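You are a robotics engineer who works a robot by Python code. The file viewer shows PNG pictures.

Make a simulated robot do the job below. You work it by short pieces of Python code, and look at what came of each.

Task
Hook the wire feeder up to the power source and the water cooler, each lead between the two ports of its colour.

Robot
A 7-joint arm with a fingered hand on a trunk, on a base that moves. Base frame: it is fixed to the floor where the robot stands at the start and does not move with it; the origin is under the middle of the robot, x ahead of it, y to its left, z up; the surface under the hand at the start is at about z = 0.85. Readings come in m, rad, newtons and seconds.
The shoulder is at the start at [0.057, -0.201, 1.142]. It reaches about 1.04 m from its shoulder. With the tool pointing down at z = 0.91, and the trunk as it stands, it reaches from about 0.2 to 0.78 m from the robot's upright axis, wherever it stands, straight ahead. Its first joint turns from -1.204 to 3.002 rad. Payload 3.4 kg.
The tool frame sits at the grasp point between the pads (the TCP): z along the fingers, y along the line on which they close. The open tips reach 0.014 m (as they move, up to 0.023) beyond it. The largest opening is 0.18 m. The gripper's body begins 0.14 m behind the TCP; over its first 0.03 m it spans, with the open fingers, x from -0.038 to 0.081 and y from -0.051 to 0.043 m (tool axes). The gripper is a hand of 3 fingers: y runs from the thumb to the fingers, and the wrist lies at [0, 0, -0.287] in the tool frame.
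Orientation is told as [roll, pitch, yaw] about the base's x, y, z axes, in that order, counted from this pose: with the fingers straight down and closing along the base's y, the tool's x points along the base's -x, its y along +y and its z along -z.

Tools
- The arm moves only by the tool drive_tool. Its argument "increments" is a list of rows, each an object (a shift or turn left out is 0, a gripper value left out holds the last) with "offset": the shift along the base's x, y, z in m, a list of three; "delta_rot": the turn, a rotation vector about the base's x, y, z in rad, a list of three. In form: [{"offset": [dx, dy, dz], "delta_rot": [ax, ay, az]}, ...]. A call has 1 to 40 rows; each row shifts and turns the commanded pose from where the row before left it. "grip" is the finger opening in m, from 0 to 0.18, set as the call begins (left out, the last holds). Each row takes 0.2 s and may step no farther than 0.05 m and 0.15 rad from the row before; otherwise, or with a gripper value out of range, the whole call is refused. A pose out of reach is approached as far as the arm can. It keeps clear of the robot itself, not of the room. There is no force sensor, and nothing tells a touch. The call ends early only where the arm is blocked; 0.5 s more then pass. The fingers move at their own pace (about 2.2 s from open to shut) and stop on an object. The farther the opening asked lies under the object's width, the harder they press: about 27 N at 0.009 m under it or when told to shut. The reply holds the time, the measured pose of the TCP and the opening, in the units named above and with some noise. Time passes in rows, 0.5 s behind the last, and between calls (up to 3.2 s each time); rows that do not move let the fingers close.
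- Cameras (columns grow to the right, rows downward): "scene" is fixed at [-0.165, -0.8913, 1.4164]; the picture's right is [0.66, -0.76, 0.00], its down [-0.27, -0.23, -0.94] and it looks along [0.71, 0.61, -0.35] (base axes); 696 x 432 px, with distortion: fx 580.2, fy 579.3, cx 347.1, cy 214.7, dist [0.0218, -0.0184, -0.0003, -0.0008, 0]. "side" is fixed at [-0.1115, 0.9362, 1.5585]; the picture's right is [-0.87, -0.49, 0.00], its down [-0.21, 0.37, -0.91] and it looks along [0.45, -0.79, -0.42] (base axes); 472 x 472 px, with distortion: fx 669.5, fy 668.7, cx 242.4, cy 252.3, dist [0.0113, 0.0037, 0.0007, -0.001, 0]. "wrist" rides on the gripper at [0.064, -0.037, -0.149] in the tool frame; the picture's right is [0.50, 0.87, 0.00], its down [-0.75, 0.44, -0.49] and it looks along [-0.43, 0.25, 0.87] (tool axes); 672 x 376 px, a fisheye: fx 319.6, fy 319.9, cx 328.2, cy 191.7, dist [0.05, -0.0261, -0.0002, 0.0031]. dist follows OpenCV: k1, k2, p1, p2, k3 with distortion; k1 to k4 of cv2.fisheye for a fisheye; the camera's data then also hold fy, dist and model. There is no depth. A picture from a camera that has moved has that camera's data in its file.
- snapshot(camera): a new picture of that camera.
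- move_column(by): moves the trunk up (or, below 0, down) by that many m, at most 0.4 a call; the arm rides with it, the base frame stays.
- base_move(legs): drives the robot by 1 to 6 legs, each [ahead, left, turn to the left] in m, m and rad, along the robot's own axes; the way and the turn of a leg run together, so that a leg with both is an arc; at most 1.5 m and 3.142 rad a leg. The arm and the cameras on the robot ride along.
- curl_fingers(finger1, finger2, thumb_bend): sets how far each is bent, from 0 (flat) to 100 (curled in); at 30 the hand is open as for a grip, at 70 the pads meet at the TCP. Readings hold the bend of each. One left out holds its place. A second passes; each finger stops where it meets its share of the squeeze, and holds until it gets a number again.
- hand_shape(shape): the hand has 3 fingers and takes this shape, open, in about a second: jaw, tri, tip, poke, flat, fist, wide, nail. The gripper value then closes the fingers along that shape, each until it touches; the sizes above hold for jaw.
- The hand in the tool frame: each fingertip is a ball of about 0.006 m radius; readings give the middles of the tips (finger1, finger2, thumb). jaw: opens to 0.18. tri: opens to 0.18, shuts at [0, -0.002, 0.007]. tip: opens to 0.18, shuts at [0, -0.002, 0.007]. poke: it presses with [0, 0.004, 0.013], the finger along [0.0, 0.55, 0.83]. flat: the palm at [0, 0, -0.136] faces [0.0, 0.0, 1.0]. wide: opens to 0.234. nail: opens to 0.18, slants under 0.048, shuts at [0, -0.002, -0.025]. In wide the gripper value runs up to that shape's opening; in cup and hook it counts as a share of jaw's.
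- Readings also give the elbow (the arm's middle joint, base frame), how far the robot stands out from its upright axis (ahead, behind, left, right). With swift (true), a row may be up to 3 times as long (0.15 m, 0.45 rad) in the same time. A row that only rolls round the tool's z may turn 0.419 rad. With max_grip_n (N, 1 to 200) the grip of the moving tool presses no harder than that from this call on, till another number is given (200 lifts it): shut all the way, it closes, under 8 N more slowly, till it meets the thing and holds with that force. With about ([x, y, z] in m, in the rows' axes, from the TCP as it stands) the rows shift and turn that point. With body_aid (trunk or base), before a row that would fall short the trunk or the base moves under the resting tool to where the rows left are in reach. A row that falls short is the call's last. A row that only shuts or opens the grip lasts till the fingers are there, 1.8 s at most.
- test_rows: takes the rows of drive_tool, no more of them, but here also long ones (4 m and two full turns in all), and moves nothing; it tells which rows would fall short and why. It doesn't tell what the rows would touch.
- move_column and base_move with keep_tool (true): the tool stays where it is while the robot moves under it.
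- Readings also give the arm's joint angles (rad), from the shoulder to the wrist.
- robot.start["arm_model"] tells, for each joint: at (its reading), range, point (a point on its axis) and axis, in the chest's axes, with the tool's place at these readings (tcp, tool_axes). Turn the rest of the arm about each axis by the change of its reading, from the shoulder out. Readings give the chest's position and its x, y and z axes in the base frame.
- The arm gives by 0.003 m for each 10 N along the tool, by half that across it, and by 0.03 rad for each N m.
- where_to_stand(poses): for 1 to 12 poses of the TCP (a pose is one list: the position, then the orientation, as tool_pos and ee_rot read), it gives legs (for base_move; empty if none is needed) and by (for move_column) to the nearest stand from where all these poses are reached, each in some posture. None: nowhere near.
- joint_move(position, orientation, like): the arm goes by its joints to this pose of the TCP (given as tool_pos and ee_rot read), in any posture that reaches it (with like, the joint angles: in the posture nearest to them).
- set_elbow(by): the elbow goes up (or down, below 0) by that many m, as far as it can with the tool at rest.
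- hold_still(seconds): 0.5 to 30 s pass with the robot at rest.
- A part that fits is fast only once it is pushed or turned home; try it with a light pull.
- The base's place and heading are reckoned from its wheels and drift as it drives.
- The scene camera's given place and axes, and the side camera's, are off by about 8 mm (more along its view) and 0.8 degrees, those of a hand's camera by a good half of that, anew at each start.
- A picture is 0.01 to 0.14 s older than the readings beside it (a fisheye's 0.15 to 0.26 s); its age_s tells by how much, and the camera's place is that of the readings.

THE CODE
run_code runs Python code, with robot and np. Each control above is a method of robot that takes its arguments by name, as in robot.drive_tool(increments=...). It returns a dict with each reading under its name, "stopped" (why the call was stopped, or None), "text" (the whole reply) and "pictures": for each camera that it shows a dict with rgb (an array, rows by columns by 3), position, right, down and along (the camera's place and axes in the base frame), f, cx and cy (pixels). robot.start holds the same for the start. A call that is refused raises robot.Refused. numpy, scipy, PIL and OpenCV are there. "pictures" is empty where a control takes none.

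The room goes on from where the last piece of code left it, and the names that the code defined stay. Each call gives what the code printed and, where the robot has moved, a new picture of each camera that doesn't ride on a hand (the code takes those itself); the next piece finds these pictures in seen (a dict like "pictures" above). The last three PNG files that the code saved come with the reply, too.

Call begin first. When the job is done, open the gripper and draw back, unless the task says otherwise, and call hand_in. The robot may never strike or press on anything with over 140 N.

Request:
begin()

```text
The code runs in /workdir/runs/start0.
time: 0.0
tool_pos: [0.4416, -0.0462, 1.1816]
ee_rot: [0.002, 0.001, 0.0]
opening: 0.1799
shape: jaw
bend: [30.0, 30.0, 30.0]
fingertips: [[0.0826, 0.0478, 0.0068], [-0.0835, 0.0484, 0.0072], [0.0, -0.097, 0.0071]]
joint angles: [2.271, 0.51, -1.477, 1.578, -1.04, 1.918, 2.759]
elbow: [0.3521, -0.3591, 1.3384]
trunk travel left (down, up): [-0.25, 0.292]
robot x, y, heading: [-0.0002, 0.0023, -0.005]
stands out: [0.554, 0.255, 0.238, 0.438]
chest position: [0.0415, -0.0031, 1.1442]
chest axes: [[0.9919, 0.0004, -0.1271], [0.0, 1.0, 0.0032], [0.1271, -0.0032, 0.9919]]
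at 0 s; pictures: scene, side
```

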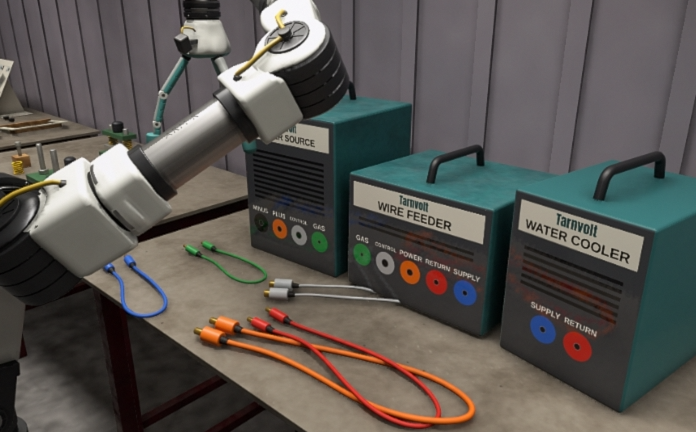

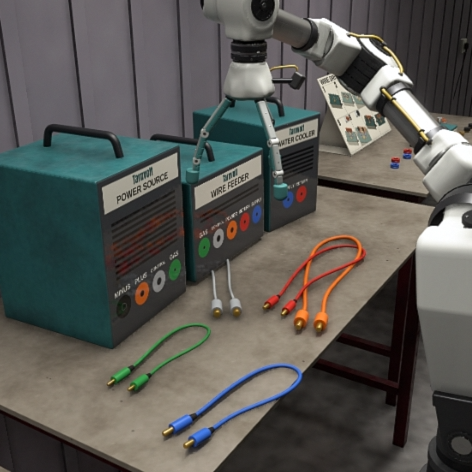

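```python
import numpy as np, cv2, json
from PIL import Image
print(robot.start.keys())
for k,v in robot.start.items():
    if k not in('pictures','text'): print(k, v)
for k,p in robot.start['pictures'].items():
    print(k, {a:(b if a!='rgb' else b.shape) for a,b in p.items()})
r=robot.snapshot(camera='wrist')
print(r['text'])
p=r['pictures']['wrist']
print({a:(b if a!='rgb' else b.shape) for a,b in p.items()})
def save(p,name,s=2,box=None):
    im=p['rgb'] if isinstance(p,dict) else p
    if box is not None: im=im[box[1]:box[3],box[0]:box[2]]
    Image.fromarray(cv2.resize(np.ascontiguousarray(im),None,fx=s,fy=s,interpolation=cv2.INTER_CUBIC)).save(name)
save(robot.start['pictures']['scene'],'a.png',2)
save(robot.start['pictures']['side'],'b.png',2.5)
save(p,'c.png',2)
```

```text
dict_keys(['stopped', 'text', 'time', 'tool_pos', 'ee_rot', 'opening', 'shape', 'bend', 'fingertips', 'joint angles', 'elbow', 'trunk travel left (down, up)', 'robot x, y, heading', 'stands out', 'chest position', 'chest axes', 'pictures', 'arm_model'])
stopped None
time 0.0
tool_pos [0.4416, -0.0462, 1.1816]
ee_rot [0.002, 0.001, 0.0]
opening 0.1799
shape jaw
bend [30.0, 30.0, 30.0]
fingertips [[0.0826, 0.0478, 0.0068], [-0.0835, 0.0484, 0.0072], [0.0, -0.097, 0.0071]]
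joint angles [2.271, 0.51, -1.477, 1.578, -1.04, 1.918, 2.759]
elbow [0.3521, -0.3591, 1.3384]
trunk travel left (down, up) [-0.25, 0.292]
robot x, y, heading [-0.0002, 0.0023, -0.005]
stands out [0.554, 0.255, 0.238, 0.438]
chest position [0.0415, -0.0031, 1.1442]
chest axes [[0.9919, 0.0004, -0.1271], [0.0, 1.0, 0.0032], [0.1271, -0.0032, 0.9919]]
arm_model {'at': [2.2705, 0.50876, -1.47655, 1.57848, -1.04057, 1.91812, 2.75902], 'range': [[-1.15192, 2.96706], [-0.40143, 2.56563], [-2.56563, 2.56563], [0.03491, 2.51327], [-2.86234, 2.86234], [-2.00713, 2.00713], [-3.00197, 3.00197]], 'point': [[0.0158, -0.1224, 0.0006], [0.0158, -0.1973, 0.0009], [0.0926, -0.2533, 0.0662], [0.2819, -0.3562, 0.2311], [0.338, -0.2722, 0.2924], [0.3504, -0.0363, 0.3756], [0.3576, -0.0366, 0.3211]], 'axis': [[-0.0004, -1.0, 0.0032], [0.6468, -0.0027, -0.7627], [0.6659, -0.4856, 0.5664], [-0.6789, -0.0795, 0.7299], [0.3043, 0.8743, 0.3782], [-0.9198, 0.3729, -0.122], [0.1293, -0.0054, -0.9916]], 'slides': [False, False, False, False, False, False, False], 'tcp': [0.3876, -0.0378, 0.0908], 'tool_axes': [[-0.9916, -0.0004, -0.1293], [0.0003, 1.0, -0.0054], [0.1293, -0.0054, -0.9916]]}
scene {'position': array([-0.165 , -0.8913,  1.4164]), 'right': array([ 0.6555, -0.7552,  0.    ]), 'down': array([-0.265 , -0.23  , -0.9364]), 'along': array([ 0.7072,  0.6138, -0.3508]), 'f': 580.2, 'cx': 347.1, 'cy': 214.7, 'fy': 579.3, 'dist': array([ 0.0218, -0.0184, -0.0003, -0.0008,  0.    ]), 'model': 'radial', 'age_s': 0.042, 'rgb': (432, 696, 3)}
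wrist {'position': array([ 0.3765, -0.083 ,  1.3294]), 'right': array([-0.4994,  0.8663,  0.0021]), 'down': array([0.7547, 0.4339, 0.492 ]), 'along': array([ 0.4253,  0.2473, -0.8706]), 'f': 319.6, 'cx': 328.2, 'cy': 191.7, 'fy': 319.9, 'dist': array([ 0.05  , -0.0261, -0.0002,  0.0031]), 'model': 'fisheye', 'age_s': 0.215, 'rgb': (376, 672, 3)}
side {'position': array([-0.1115,  0.9362,  1.5585]), 'right': array([-0.8698, -0.4933,  0.    ]), 'down': array([-0.208 ,  0.3667, -0.9068]), 'along': array([ 0.4474, -0.7888, -0.4215]), 'f': 669.5, 'cx': 242.4, 'cy': 252.3, 'fy': 668.7, 'dist': array([ 0.0113,  0.0037,  0.0007, -0.001 ,  0.    ]), 'model': 'radial', 'age_s': 0.035, 'rgb': (472, 472, 3)}
taken
{'position': array([ 0.3765, -0.083 ,  1.3294]), 'right': array([-0.4994,  0.8663,  0.0021]), 'down': array([0.7547, 0.4339, 0.492 ]), 'along': array([ 0.4253,  0.2473, -0.8706]), 'f': 319.6, 'cx': 328.2, 'cy': 191.7, 'fy': 319.9, 'dist': array([ 0.05  , -0.0261, -0.0002,  0.0031]), 'model': 'fisheye', 'age_s': 0.215, 'rgb': (376, 672, 3)}
at 0 s; pictures: a.png, b.png, c.png
```

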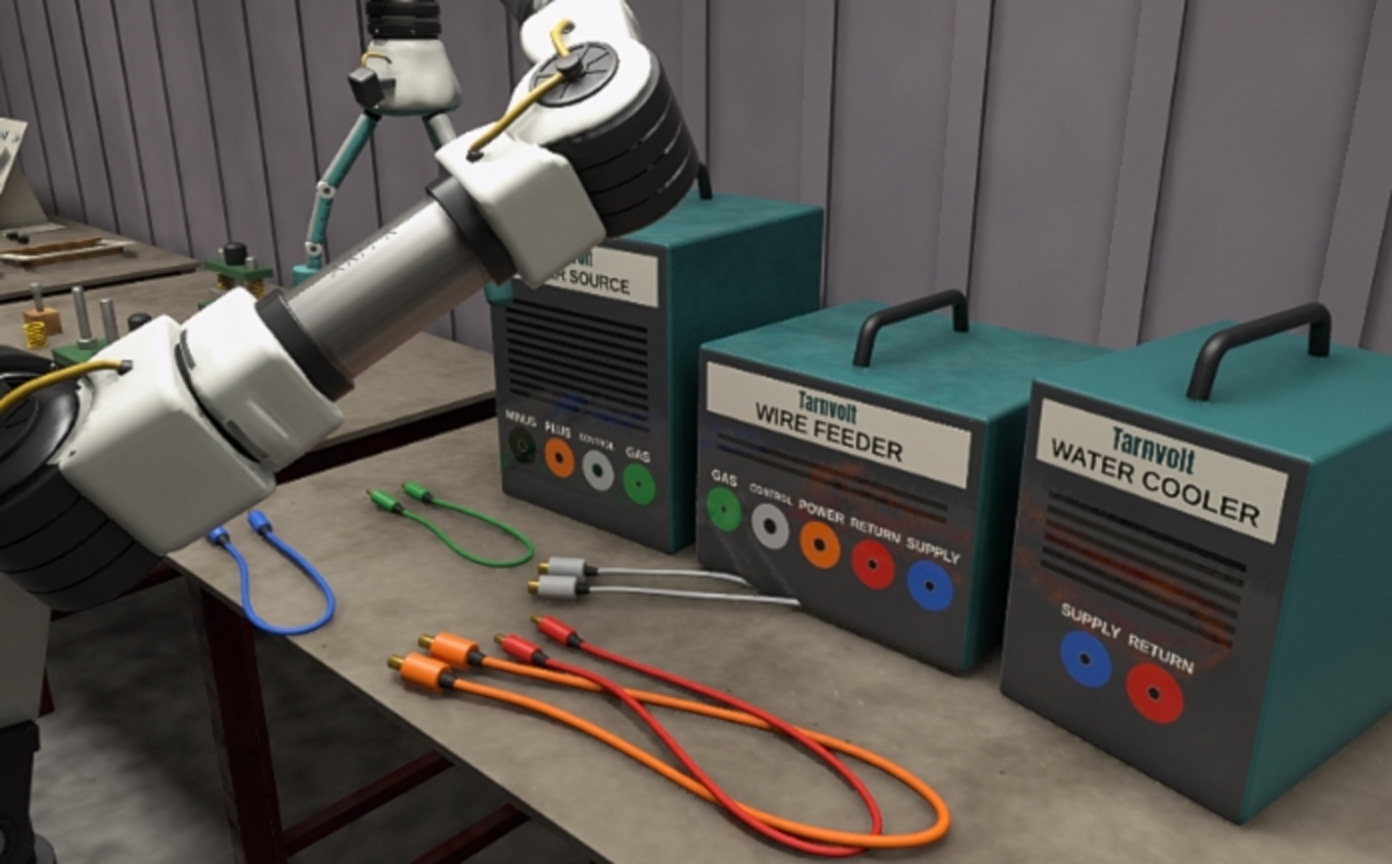

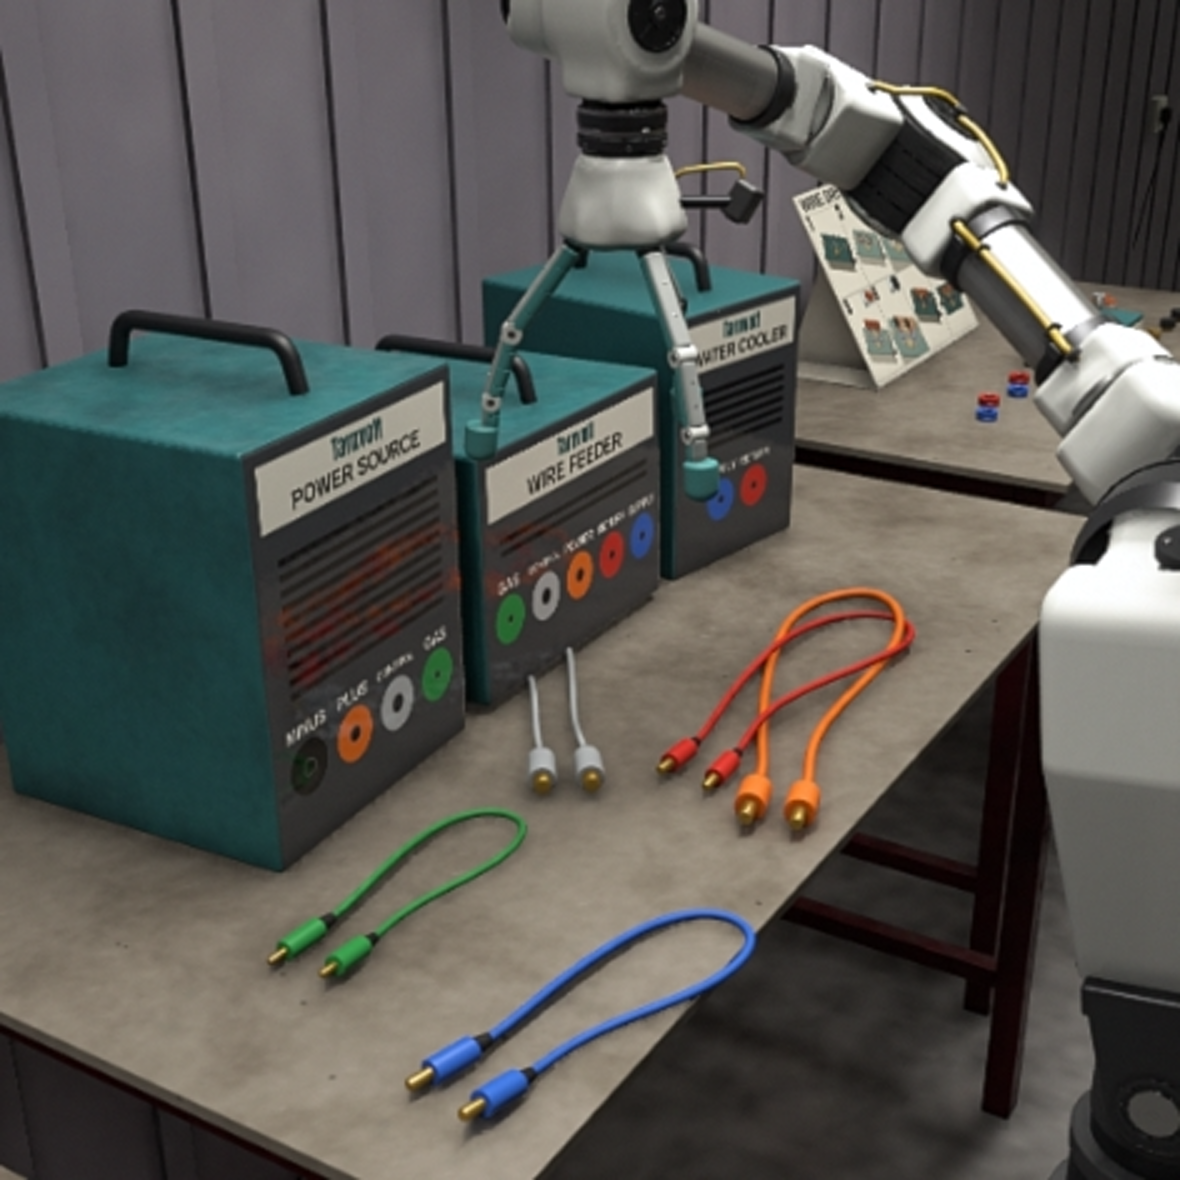

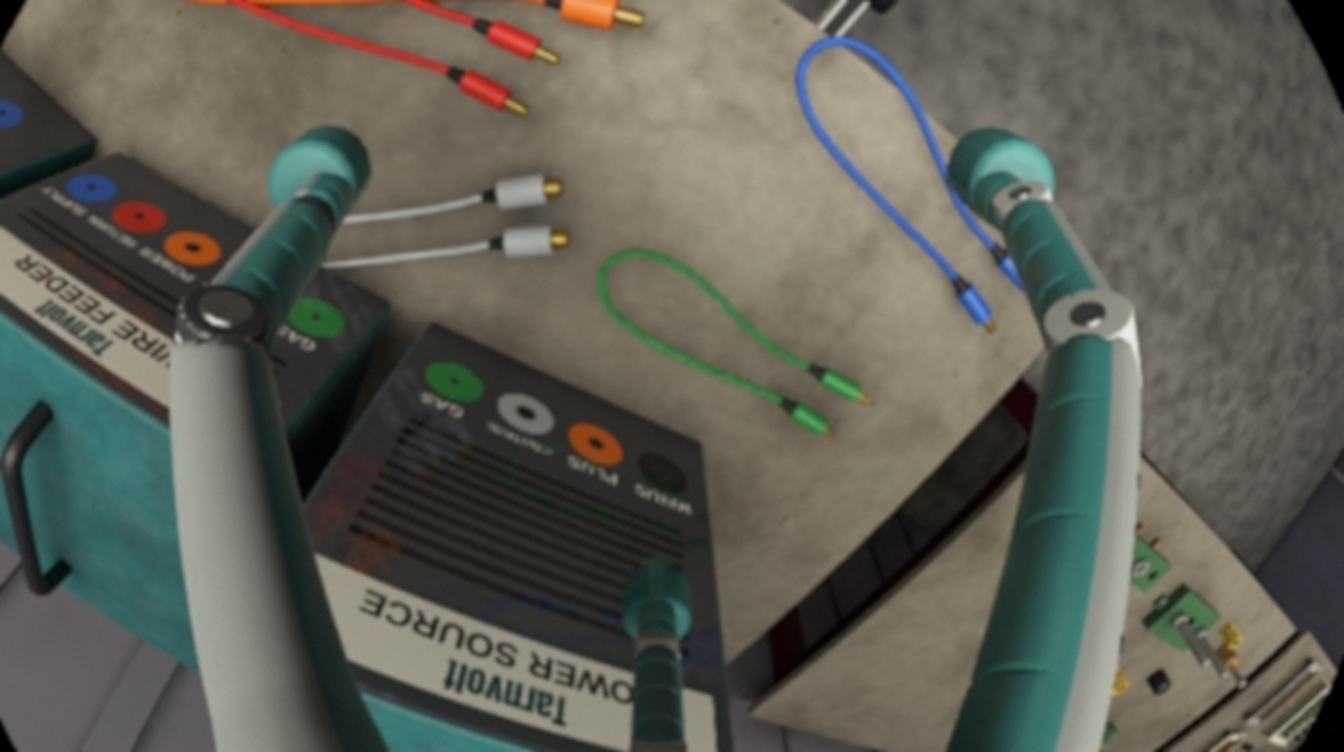

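```python
from scipy.spatial.transform import Rotation as Rot
from scipy.optimize import least_squares
np.set_printoptions(precision=4,suppress=True,linewidth=150)
def Kof(p): return np.array([[p['f'],0,p['cx']],[0,p['fy'],p['cy']],[0,0,1.]])
def Rof(p):
    M=np.array([p['right'],p['down'],p['along']]).T
    u,s,vt=np.linalg.svd(M); return u@vt
def ray(p,uv):
    a=np.array(uv,float).reshape(-1,1,2)
    if p['model']=='fisheye':
        xd=(a[:,0,0]-p['cx'])/p['f']; yd=(a[:,0,1]-p['cy'])/p['fy']; td=np.hypot(xd,yd); th=td.copy(); k=p['dist']
        for i in range(20):
            f=th*(1+k[0]*th**2+k[1]*th**4+k[2]*th**6+k[3]*th**8)-td
            df=1+3*k[0]*th**2+5*k[1]*th**4+7*k[2]*th**6+9*k[3]*th**8
            th=th-f/df
        s=np.sin(th)/np.maximum(td,1e-9)
        d=np.stack([xd*s,yd*s,np.cos(th)],1)
    else:
        n=cv2.undistortPoints(a,Kof(p),np.array(p['dist'],float))[:,0]
        d=np.c_[n,np.ones(len(n))]; d/=np.linalg.norm(d,axis=1)[:,None]
    d=d@Rof(p).T
    return d[0] if np.ndim(uv)==1 else d
def proj(p,X):
    X=np.array(X,float); one=X.ndim==1
    c=(X.reshape(-1,3)-p['position'])@Rof(p)
    if p['model']=='fisheye':
        r=np.hypot(c[:,0],c[:,1]); th=np.arctan2(r,c[:,2]); k=p['dist']
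        td=th*(1+k[0]*th**2+k[1]*th**4+k[2]*th**6+k[3]*th**8)
        s=td/np.maximum(r,1e-12)
        uv=np.c_[c[:,0]*s*p['f']+p['cx'],c[:,1]*s*p['fy']+p['cy']]
    else:
        uv=cv2.projectPoints(c.reshape(-1,1,3),np.zeros(3),np.zeros(3),Kof(p),np.array(p['dist'],float))[0][:,0]
    return uv[0] if one else uv
def onz(p,uv,z):
    d=ray(p,uv); o=p['position']
    return o+d*((z-o[2])/d[...,2])[...,None] if np.ndim(uv)>1 else o+d*(z-o[2])/d[2]
def tri(obs):
    A=np.zeros((3,3));b=np.zeros(3)
    for p,uv in obs:
        d=ray(p,uv);M=np.eye(3)-np.outer(d,d);A+=M;b+=M@p['position']
    X=np.linalg.solve(A,b)
    return X,[float(np.round(np.linalg.norm(proj(p,X)-uv),1)) for p,uv in obs]
S0=robot.start['pictures']['scene'];D0=robot.start['pictures']['side'];W0=p
def h(u,v,s): return np.array([(u+.5)/s-.5,(v+.5)/s-.5])
pts={'ps_minus':((521,445),(309,765),(660,470)),'ps_plus':((559,457),(355,733),(596,443)),'ps_ctl':((597,470),(397,702),(525,412)),'ps_gas':((638,483),(437,673),(454,381)),
'wf_gas':((724,509),(510,618),(316,318)),'wf_ctl':((770,526),(546,595),None),'wf_pow':((820,545),(580,574),(192,247)),'wf_ret':((872,565),(611,554),(139,216)),'wf_sup':((930,586),(642,535),(91,187)),
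'wc_sup':((1085,659),(720,498),None),'wc_ret':((1154,693),(753,485),None),
'ps_bl':((503,492),(280,870),(700,442)),'ps_br':((672,553),(465,728),(432,324)),
'org_tip1':((391,661),(797,825),None),'org_tip2':((422,641),(745,822),(642,19)),'red_tip1':((497,638),(708,787),(556,60)),'red_tip2':((533,620),(660,768),(524,111)),
'gry_tip1':((531,587),(592,783),(560,187)),'gry_tip2':((541,567),(543,785),(566,239)),'grn_tip1':((366,492),(322,974),(870,402)),'grn_tip2':((403,485),(272,961),(832,434))}
for k,(a,b,c) in pts.items():
    obs=[(S0,h(*a,2)),(D0,h(*b,2.5))]
    if c: obs.append((W0,h(*c,2)))
    print(k,*tri(obs))
save(S0,'a.png',5,(250,230,510,350))
save(D0,'b.png',5,(170,210,380,345))
```

```text
ps_minus [0.6403 0.0735 0.9282] [2.1, 1.8, 1.3]
ps_plus [0.6426 0.0155 0.9282] [2.5, 2.0, 1.3]
ps_ctl [ 0.6444 -0.0436  0.9283] [2.3, 1.7, 1.3]
ps_gas [ 0.6464 -0.1025  0.9288] [2.5, 1.8, 1.7]
wf_gas [ 0.6482 -0.2186  0.9329] [2.8, 1.8, 2.6]
wf_ctl [ 0.6461 -0.2811  0.9342] [2.1, 1.7]
wf_pow [ 0.6446 -0.3379  0.9324] [3.1, 1.5, 2.7]
wf_ret [ 0.6432 -0.3964  0.9321] [2.9, 1.4, 2.5]
wf_sup [ 0.6415 -0.4565  0.932 ] [3.3, 1.5, 2.6]
wc_sup [ 0.6242 -0.6063  0.9291] [2.3, 1.3]
wc_ret [ 0.6122 -0.6642  0.9286] [2.8, 1.5]
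ps_bl [0.6422 0.1156 0.8566] [2.2, 1.9, 1.0]
ps_br [ 0.6516 -0.1439  0.8567] [3.3, 2.9, 2.0]
org_tip1 [ 0.3189 -0.118   0.8705] [3.3, 2.8]
org_tip2 [ 0.3601 -0.1045  0.8671] [3.3, 3.5, 2.0]
red_tip1 [ 0.4131 -0.1444  0.8626] [3.1, 3.5, 3.0]
red_tip2 [ 0.4565 -0.1469  0.8654] [1.8, 2.1, 2.3]
gry_tip1 [ 0.4948 -0.0985  0.8661] [2.8, 2.6, 2.4]
gry_tip2 [ 0.5282 -0.0761  0.8669] [2.9, 2.8, 2.0]
grn_tip1 [0.5231 0.217  0.8686] [1.5, 2.9, 0.9]
grn_tip2 [0.5706 0.2131 0.8613] [2.2, 3.3, 0.4]
at 0 s; pictures: a.png, b.png
```

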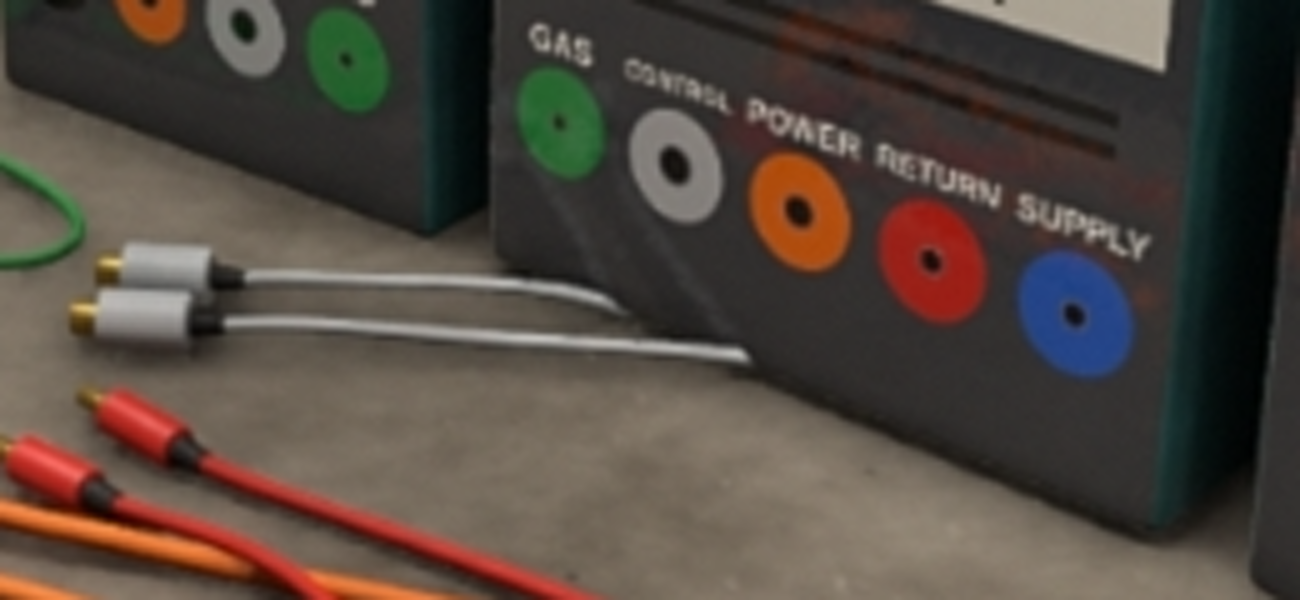

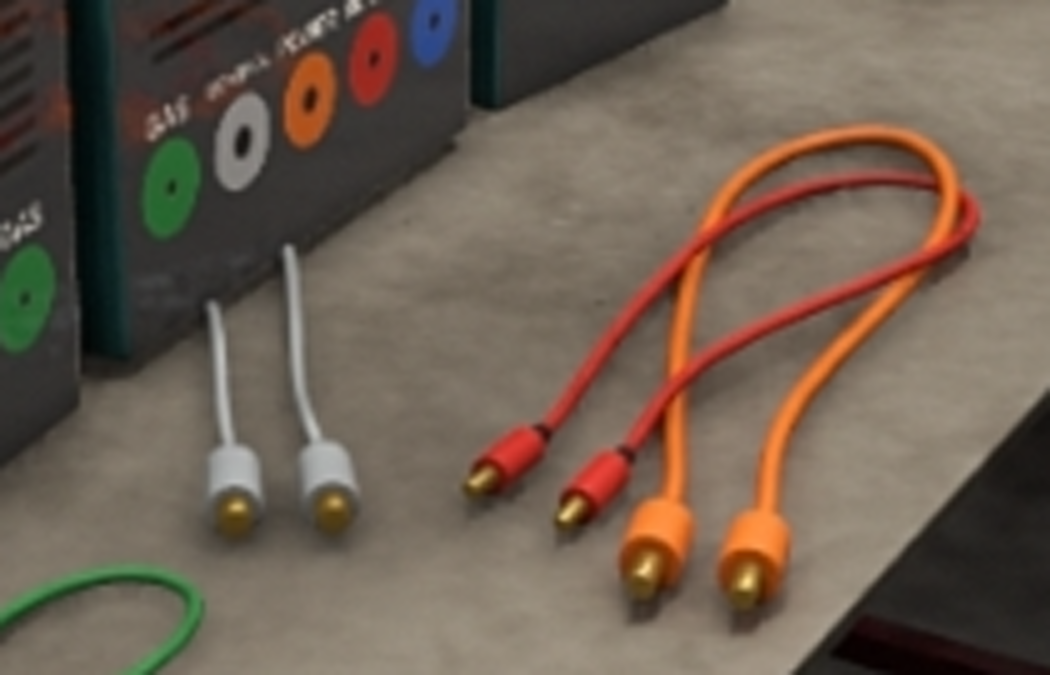

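```python
import time
R0=np.diag([-1.,1,-1])
def Rtool(e): return Rot.from_euler('xyz',e).as_matrix()@R0
def eul(R): return Rot.from_matrix(R@R0.T).as_euler('xyz')
last=dict(robot.start)
def upd(r):
    global last
    last=r
    if r.get('stopped'): print('STOPPED',r['stopped'])
    return r
def st(r=None):
    r=r or last
    print('t',r['time'],'pos',r['tool_pos'],'rot',r['ee_rot'],'open',r['opening'],'bend',r['bend'],'\n tips',r['fingertips'],'\n q',r['joint angles'],'elbow',r['elbow'])
def snap(c='wrist'):
    return robot.snapshot(camera=c)['pictures'][c]
ims=[]
for g in (0.06,0.04,0.02,0.0):
    r=upd(robot.drive_tool(increments=[{}],grip=g)); r=upd(robot.hold_still(seconds=1.0)); st()
    ims.append(snap()['rgb'])
print(r['text'])
save(np.vstack([np.hstack(ims[:2]),np.hstack(ims[2:])]),'a.png',1.2)
save(snap('side'),'b.png',4,(170,40,330,230))
```

```text
t 4.3 pos [0.441, -0.0444, 1.183] rot [0.002, 0.001, 0.0] open 0.0588 bend [57.0, 57.0, 57.0] 
 tips [[0.0303, 0.0181, 0.0069], [-0.0311, 0.018, 0.0073], [-0.0001, -0.0353, 0.0068]] 
 q [2.272, 0.506, -1.475, 1.576, -1.038, 1.918, 2.761] elbow [0.3521, -0.3591, 1.3384]
t 6.5 pos [0.4411, -0.0444, 1.1829] rot [0.002, 0.001, 0.0] open 0.0397 bend [61.0, 61.0, 61.0] 
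 tips [[0.0229, 0.0129, 0.0068], [-0.0227, 0.0124, 0.0069], [0.0, -0.0249, 0.0068]] 
 q [2.272, 0.506, -1.475, 1.576, -1.038, 1.918, 2.761] elbow [0.3521, -0.3591, 1.3384]
t 8.8 pos [0.4411, -0.0444, 1.1829] rot [0.002, 0.001, 0.0] open 0.0212 bend [65.0, 65.0, 65.0] 
 tips [[0.0148, 0.0082, 0.0068], [-0.0137, 0.0075, 0.0067], [0.0003, -0.0164, 0.0069]] 
 q [2.272, 0.506, -1.475, 1.576, -1.038, 1.918, 2.761] elbow [0.3521, -0.3591, 1.3384]
t 11.3 pos [0.4411, -0.0444, 1.1829] rot [0.002, 0.001, 0.0] open 0.0001 bend [71.0, 71.0, 72.0] 
 tips [[0.0039, 0.0029, 0.007], [-0.0024, 0.0029, 0.0075], [0.0001, -0.0028, 0.005]] 
 q [2.272, 0.506, -1.475, 1.576, -1.038, 1.918, 2.761] elbow [0.3521, -0.3591, 1.3384]
time: 11.3
tool_pos: [0.4411, -0.0444, 1.1829]
ee_rot: [0.002, 0.001, 0.0]
opening: 0.0001
shape: jaw
bend: [71.0, 71.0, 72.0]
fingertips: [[0.0039, 0.0029, 0.007], [-0.0024, 0.0029, 0.0075], [0.0001, -0.0028, 0.005]]
joint angles: [2.272, 0.506, -1.475, 1.576, -1.038, 1.918, 2.761]
elbow: [0.3521, -0.3591, 1.3384]
trunk travel left (down, up): [-0.25, 0.292]
robot x, y, heading: [-0.0002, 0.0023, -0.005]
stands out: [0.553, 0.255, 0.238, 0.438]
chest position: [0.0415, -0.0031, 1.1442]
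chest axes: [[0.9919, 0.0004, -0.1271], [0.0, 1.0, 0.0032], [0.1271, -0.0032, 0.9919]]
at 11 s; pictures: scene, side, a.png, b.png
```

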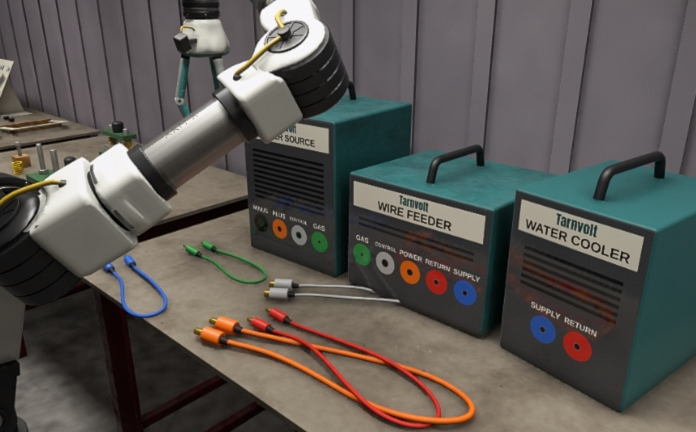

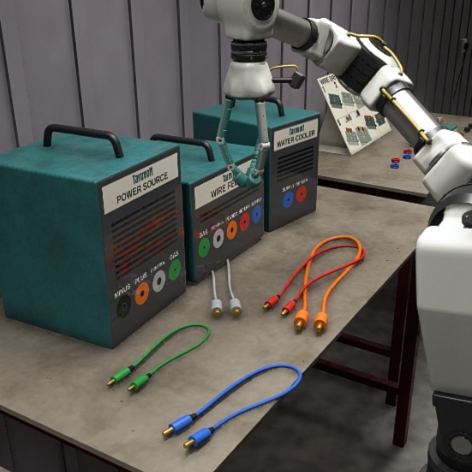

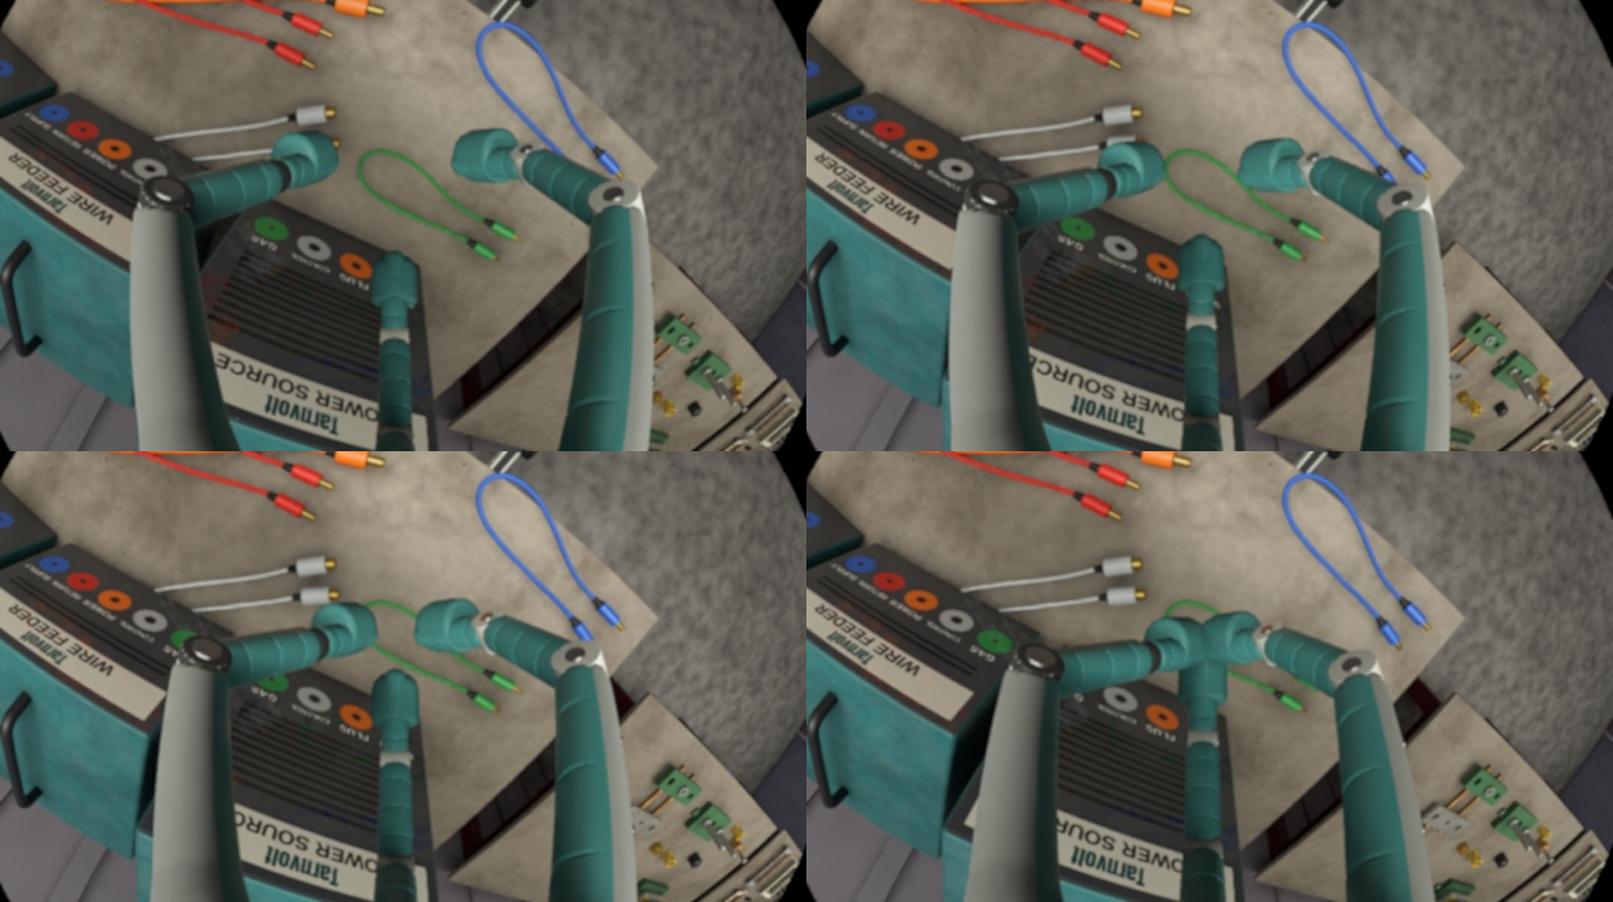

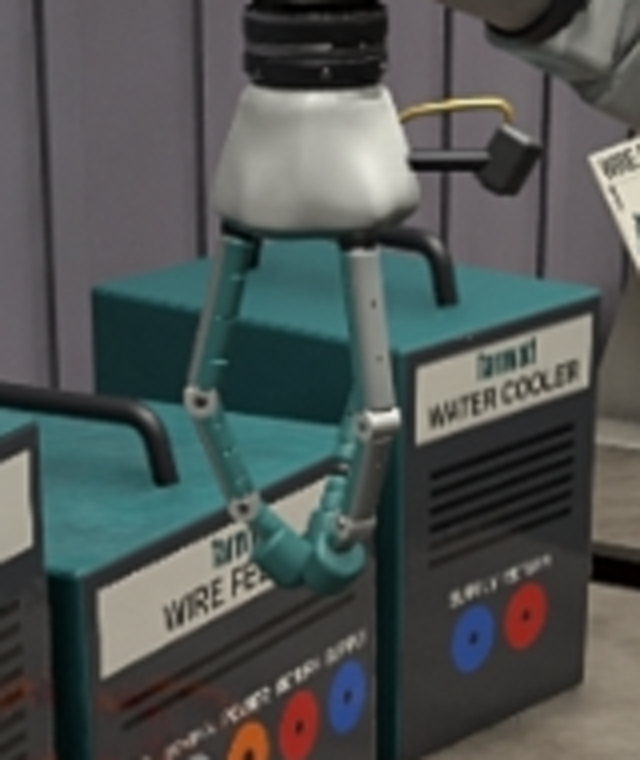

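```python
ims=[];ims2=[]
for sh in ('jaw','tri','tip','nail'):
    r=upd(robot.hand_shape(shape=sh))
    for g in (0.04,0.02):
        r=upd(robot.drive_tool(increments=[{}],grip=g)); r=upd(robot.hold_still(seconds=1.0)); print(sh,g,r['opening'],r['bend'],r['fingertips'])
    ims.append(snap()['rgb'][80:376,130:540]); ims2.append(snap('side')['rgb'][80:210,200:300])
save(np.vstack([np.hstack(ims[:2]),np.hstack(ims[2:])]),'a.png',1.8)
save(np.hstack(ims2),'b.png',4)
```

```text
jaw 0.04 0.0402 [61.0, 61.0, 61.0] [[0.0229, 0.0128, 0.0074], [-0.0235, 0.0119, 0.0078], [0.0002, -0.0259, 0.0072]]
jaw 0.02 0.0191 [66.0, 66.0, 66.0] [[0.0144, 0.0084, 0.0077], [-0.0131, 0.0078, 0.007], [0.0004, -0.0161, 0.0075]]
tri 0.04 0.0395 [61.0, 61.0, 61.0] [[0.022, 0.0133, 0.007], [-0.0223, 0.0127, 0.0065], [0.0005, -0.0276, 0.0062]]
tri 0.02 0.0196 [66.0, 66.0, 65.0] [[0.0137, 0.0083, 0.0071], [-0.0143, 0.0077, 0.0072], [-0.0001, -0.016, 0.0065]]
tip 0.04 0.0385 [61.0, 61.0, 62.0] [[0.0222, 0.0129, 0.0068], [-0.0222, 0.0126, 0.0077], [0.0002, -0.0261, 0.0084]]
tip 0.02 0.0208 [66.0, 66.0, 65.0] [[0.0137, 0.0079, 0.0066], [-0.0135, 0.0082, 0.0063], [-0.0005, -0.0166, 0.0073]]
nail 0.04 0.04 [66.0, 66.0, 48.0] [[0.0228, 0.0128, -0.0252], [-0.0235, 0.0143, -0.0243], [0.0002, -0.0258, -0.0254]]
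nail 0.02 0.0201 [71.0, 71.0, 48.0] [[0.0133, 0.008, -0.025], [-0.0139, 0.0075, -0.0247], [-0.0002, -0.0162, -0.025]]
at 38 s; pictures: scene, side, a.png, b.png
```

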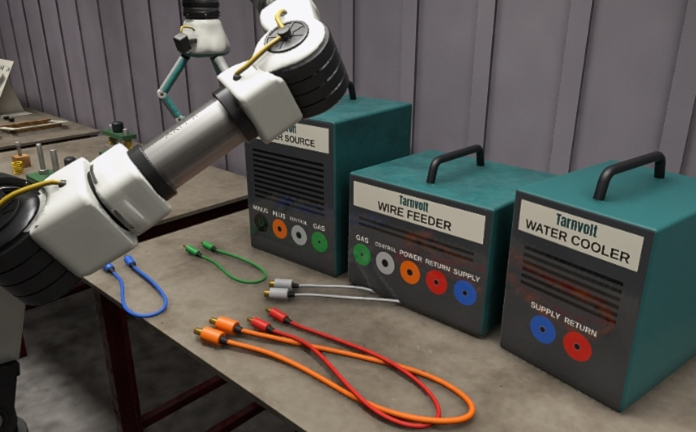

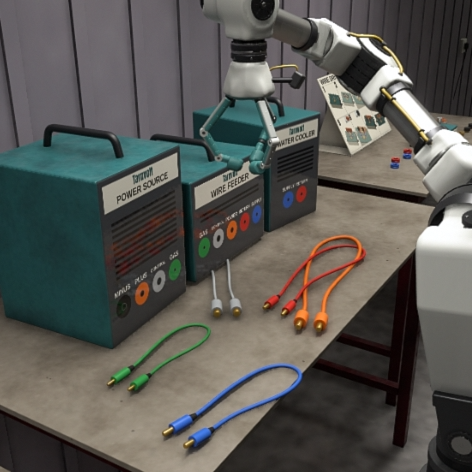

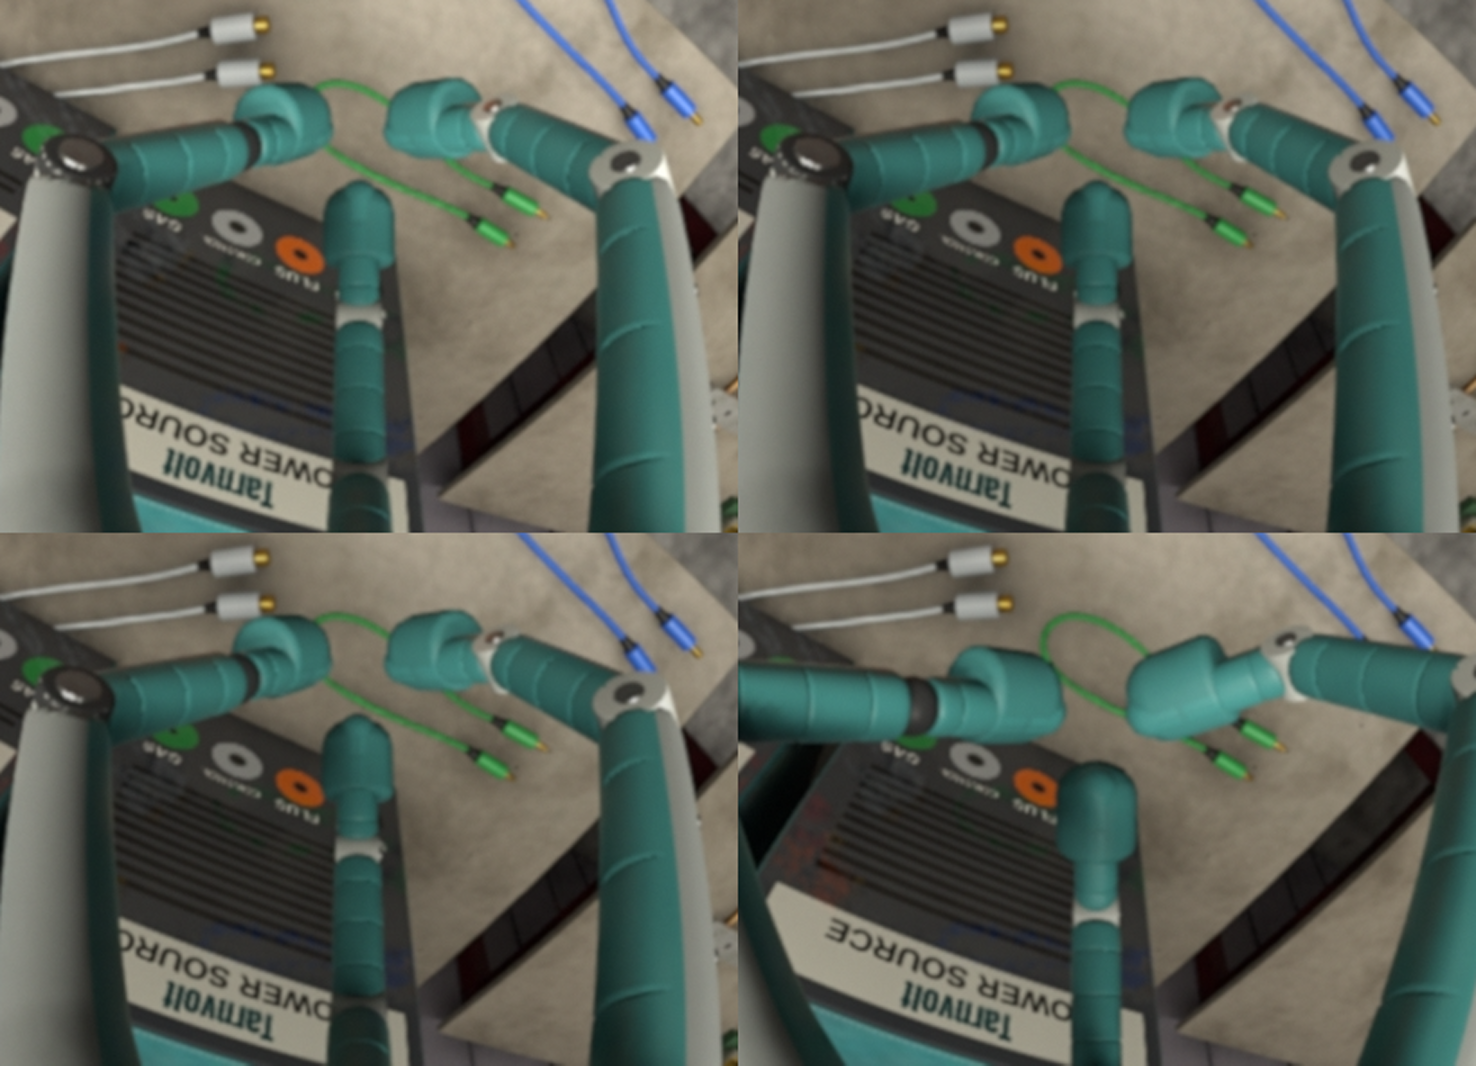

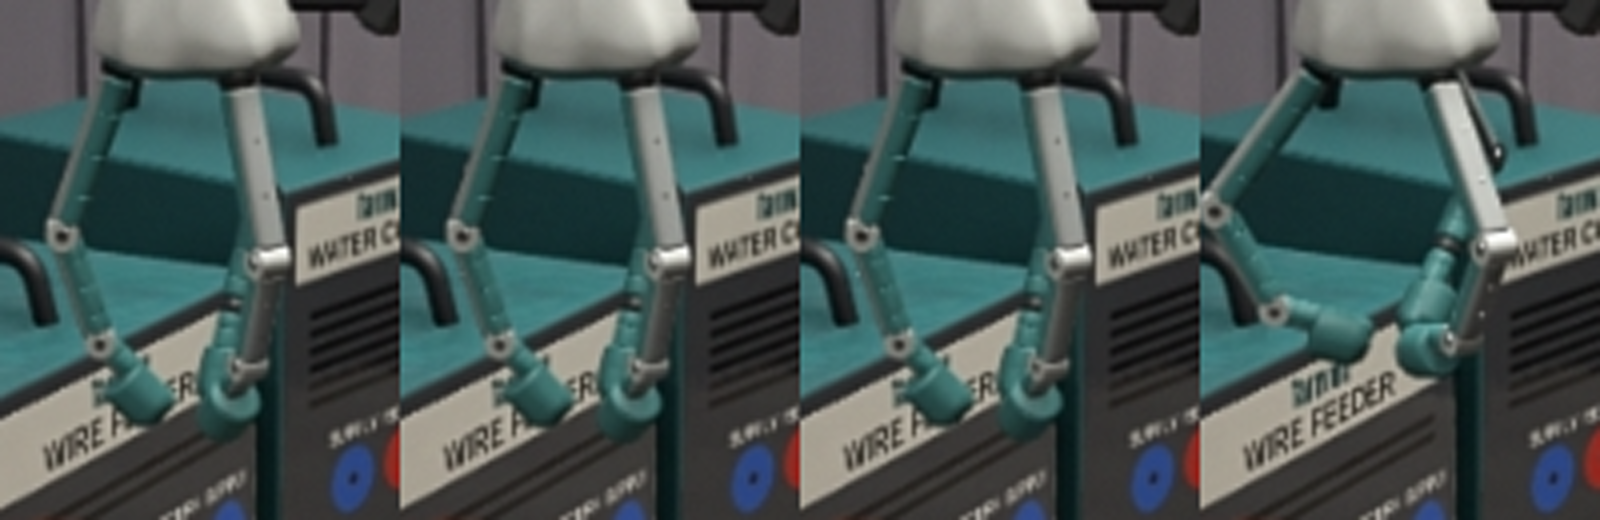

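```python
def curP(): return np.array(last['tool_pos'],float)
def curR(): return Rtool(last['ee_rot'])
def rows_between(p0,Ra,p1,Rb,step=0.03,astep=0.12):
    d=np.array(p1)-p0; rv=Rot.from_matrix(Rb@Ra.T).as_rotvec()
    n=int(max(1,np.ceil(np.linalg.norm(d)/step),np.ceil(np.linalg.norm(rv)/astep)))
    return [{'offset':(d/n).tolist(),'delta_rot':(rv/n).tolist()} for i in range(n)]
def drive(rows,**kw):
    for i in range(0,len(rows),40):
        r=upd(robot.drive_tool(increments=rows[i:i+40],**kw))
        if r['stopped']: break
    return r
def goto(p,R=None,step=0.03,astep=0.12,**kw):
    R=curR() if R is None else R
    r=drive(rows_between(curP(),curR(),p,R,step,astep),**kw)
    e=np.linalg.norm(curP()-p); ea=np.linalg.norm(Rot.from_matrix(R@curR().T).as_rotvec())
    if e>0.004 or ea>0.03: print('goto err',round(e,4),round(ea,3),r['text'][:300])
    return r
def rel(d,rv=(0,0,0),step=0.02,astep=0.1,**kw):
    d=np.array(d,float);rv=np.array(rv,float)
    n=int(max(1,np.ceil(np.linalg.norm(d)/step-1e-9),np.ceil(np.linalg.norm(rv)/astep)))
    return drive([{'offset':(d/n).tolist(),'delta_rot':(rv/n).tolist()}]*n,**kw)
def test(way):
    rows=[];p0,Ra=curP(),curR()
    for p1,Rb in way:
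        rows.append({'offset':(np.array(p1)-p0).tolist(),'delta_rot':Rot.from_matrix(Rb@Ra.T).as_rotvec().tolist()});p0,Ra=np.array(p1),Rb
    return robot.test_rows(increments=rows)['text']
def Rz(a): return Rot.from_euler('z',a,degrees=True).as_matrix()
def Ry(a): return Rot.from_euler('y',a,degrees=True).as_matrix()
def Rx(a): return Rot.from_euler('x',a,degrees=True).as_matrix()
V={}
def view(name):
    upd(robot.hold_still(seconds=0.5))
    p=snap(); p=dict(p); p['tp']=curP(); p['tR']=curR(); p['tips']=np.array(last['fingertips']); V[name]=p; return p
upd(robot.hand_shape(shape='jaw')); upd(robot.drive_tool(increments=[{}],grip=0.18))
way=[([0.42,0.15,1.0],R0),([0.42,-0.1,1.0],R0),([0.42,-0.3,1.0],R0),([0.42,-0.5,1.0],R0)]
print(test(way))
for yaw in (-150,-120,-90,-60,-30,30,60,90,120,150):
    print(yaw,test([([0.45,-0.2,0.95],R0),([0.45,-0.2,0.95],Rz(yaw)@R0)])[:300])
```

```text
every row is in reach
fingertips at the last pose, as now bent (base frame): [[0.335, -0.452, 0.992], [0.503, -0.452, 0.993], [0.419, -0.596, 0.993]]
-150 would fall short: row 2 (row 2: joint 3, 7 at its end (1 is at the shoulder); short by 0.002 m and 1.937 rad; another posture of the arm reaches the last pose; with body_aid the robot looks for a place from which the rows are in reach)
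fingertips at the last pose, as now bent (base frame): [[0.546, 
-120 would fall short: row 2 (row 2: joint 3, 7 at its end (1 is at the shoulder); short by 0.001 m and 1.431 rad; another posture of the arm reaches the last pose; with body_aid the robot looks for a place from which the rows are in reach)
fingertips at the last pose, as now bent (base frame): [[0.533, 
-90 would fall short: row 2 (row 2: joint 3, 7 at its end (1 is at the shoulder); short by 0.001 m and 0.908 rad; another posture of the arm reaches the last pose; with body_aid the robot looks for a place from which the rows are in reach)
fingertips at the last pose, as now bent (base frame): [[0.497, 
-60 would fall short: row 2 (row 2: joint 3, 7 at its end (1 is at the shoulder); short by 0.001 m and 0.384 rad; another posture of the arm reaches the last pose; with body_aid the robot looks for a place from which the rows are in reach)
fingertips at the last pose, as now bent (base frame): [[0.449, 
-30 every row is in reach
fingertips at the last pose, as now bent (base frame): [[0.4, -0.116, 0.942], [0.546, -0.2, 0.943], [0.401, -0.283, 0.943]]
30 every row is in reach
fingertips at the last pose, as now bent (base frame): [[0.352, -0.2, 0.942], [0.498, -0.116, 0.943], [0.497, -0.283, 0.943]]
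60 every row is in reach
fingertips at the last pose, as now bent (base frame): [[0.365, -0.249, 0.942], [0.449, -0.103, 0.943], [0.532, -0.248, 0.943]]
90 every row is in reach
fingertips at the last pose, as now bent (base frame): [[0.401, -0.284, 0.942], [0.401, -0.116, 0.943], [0.545, -0.2, 0.943]]
120 every row is in reach
fingertips at the last pose, as now bent (base frame): [[0.449, -0.297, 0.942], [0.365, -0.151, 0.943], [0.532, -0.152, 0.943]]
150 every row is in reach
fingertips at the last pose, as now bent (base frame): [[0.498, -0.283, 0.942], [0.352, -0.199, 0.943], [0.497, -0.117, 0.943]]
at 40 s; pictures: scene, side
```

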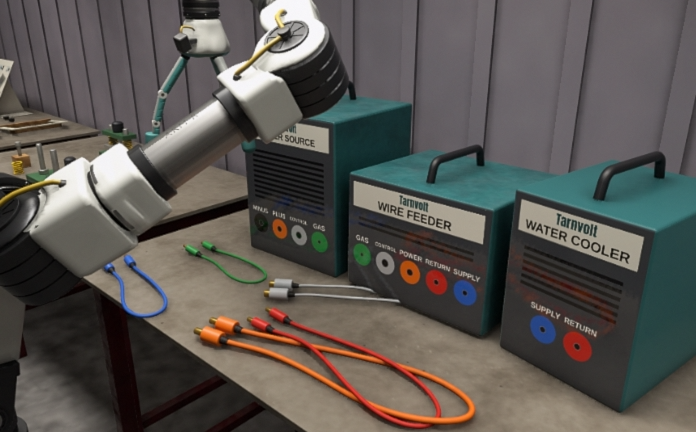

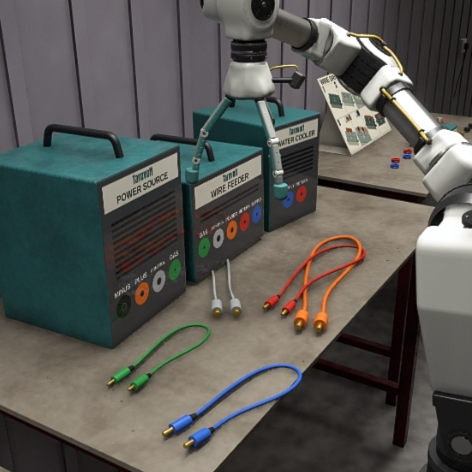

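```python
Ra=Ry(-20)@Rz(-20)@R0
print(Ra[:,2])
goto([0.44,0.12,1.1],R0)
goto([0.44,0.15,0.97],R0); view('a1')
print(test([([0.5,0.0,0.97],Ra),([0.5,-0.3,0.97],Ra),([0.48,-0.6,0.97],Ra)]))
goto([0.5,0.0,0.97],Ra); view('a2')
goto([0.5,-0.15,0.97],Ra); view('a3')
goto([0.5,-0.33,0.97],Ra); view('a4')
st()
save(np.vstack([V['a1']['rgb'],V['a2']['rgb']]),'a.png',2)
save(np.vstack([V['a3']['rgb'],V['a4']['rgb']]),'b.png',2)
```

```text
[ 0.342   0.     -0.9397]
would fall short: row 2 (row 2: joint 3, 7 at its end (1 is at the shoulder); short by 0.303 m and 0.017 rad; another posture of the arm reaches the last pose; with body_aid the robot looks for a place from which the rows are in reach)
fingertips at the last pose, as now bent (base frame): [[0.423, -0.526, 0.942], [0.571, -0.584, 0.997], [0.45, -0.69, 0.953]]
goto err 0.1505 0.014 time: 46.6
tool_pos: [0.4997, 0.0005, 0.971]
ee_rot: [0.118, -0.316, -0.361]
opening: 0.1797
shape: jaw
bend: [30.0, 30.0, 30.0]
fingertips: [[0.0837, 0.0468, 0.008], [-0.083, 0.0481, 0.0072], [-0.0002, -0.0961, 0.0068]]
joint angles: [2.805, 0.108, -2.548, 2.002, -0.862, 0.658, 3.035]
elbow: [0.249
goto err 0.2742 0.032 time: 49.2
tool_pos: [0.5005, -0.0558, 0.9722]
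ee_rot: [0.112, -0.302, -0.349]
opening: 0.1797
shape: jaw
bend: [30.0, 30.0, 30.0]
fingertips: [[0.0837, 0.0468, 0.008], [-0.083, 0.0481, 0.0072], [-0.0002, -0.0961, 0.0068]]
joint angles: [2.789, 0.29, -2.564, 2.051, -0.991, 0.73, 3.005]
elbow: [0.252
t 49.7 pos [0.4987, -0.0561, 0.9729] rot [0.112, -0.302, -0.349] open 0.1797 bend [30.0, 30.0, 30.0] 
 tips [[0.0837, 0.0468, 0.008], [-0.083, 0.0481, 0.0072], [-0.0002, -0.0961, 0.0068]] 
 q [2.791, 0.293, -2.566, 2.051, -0.991, 0.73, 3.004] elbow [0.2508, -0.2941, 1.464]
at 50 s; pictures: scene, side, a.png, b.png
```

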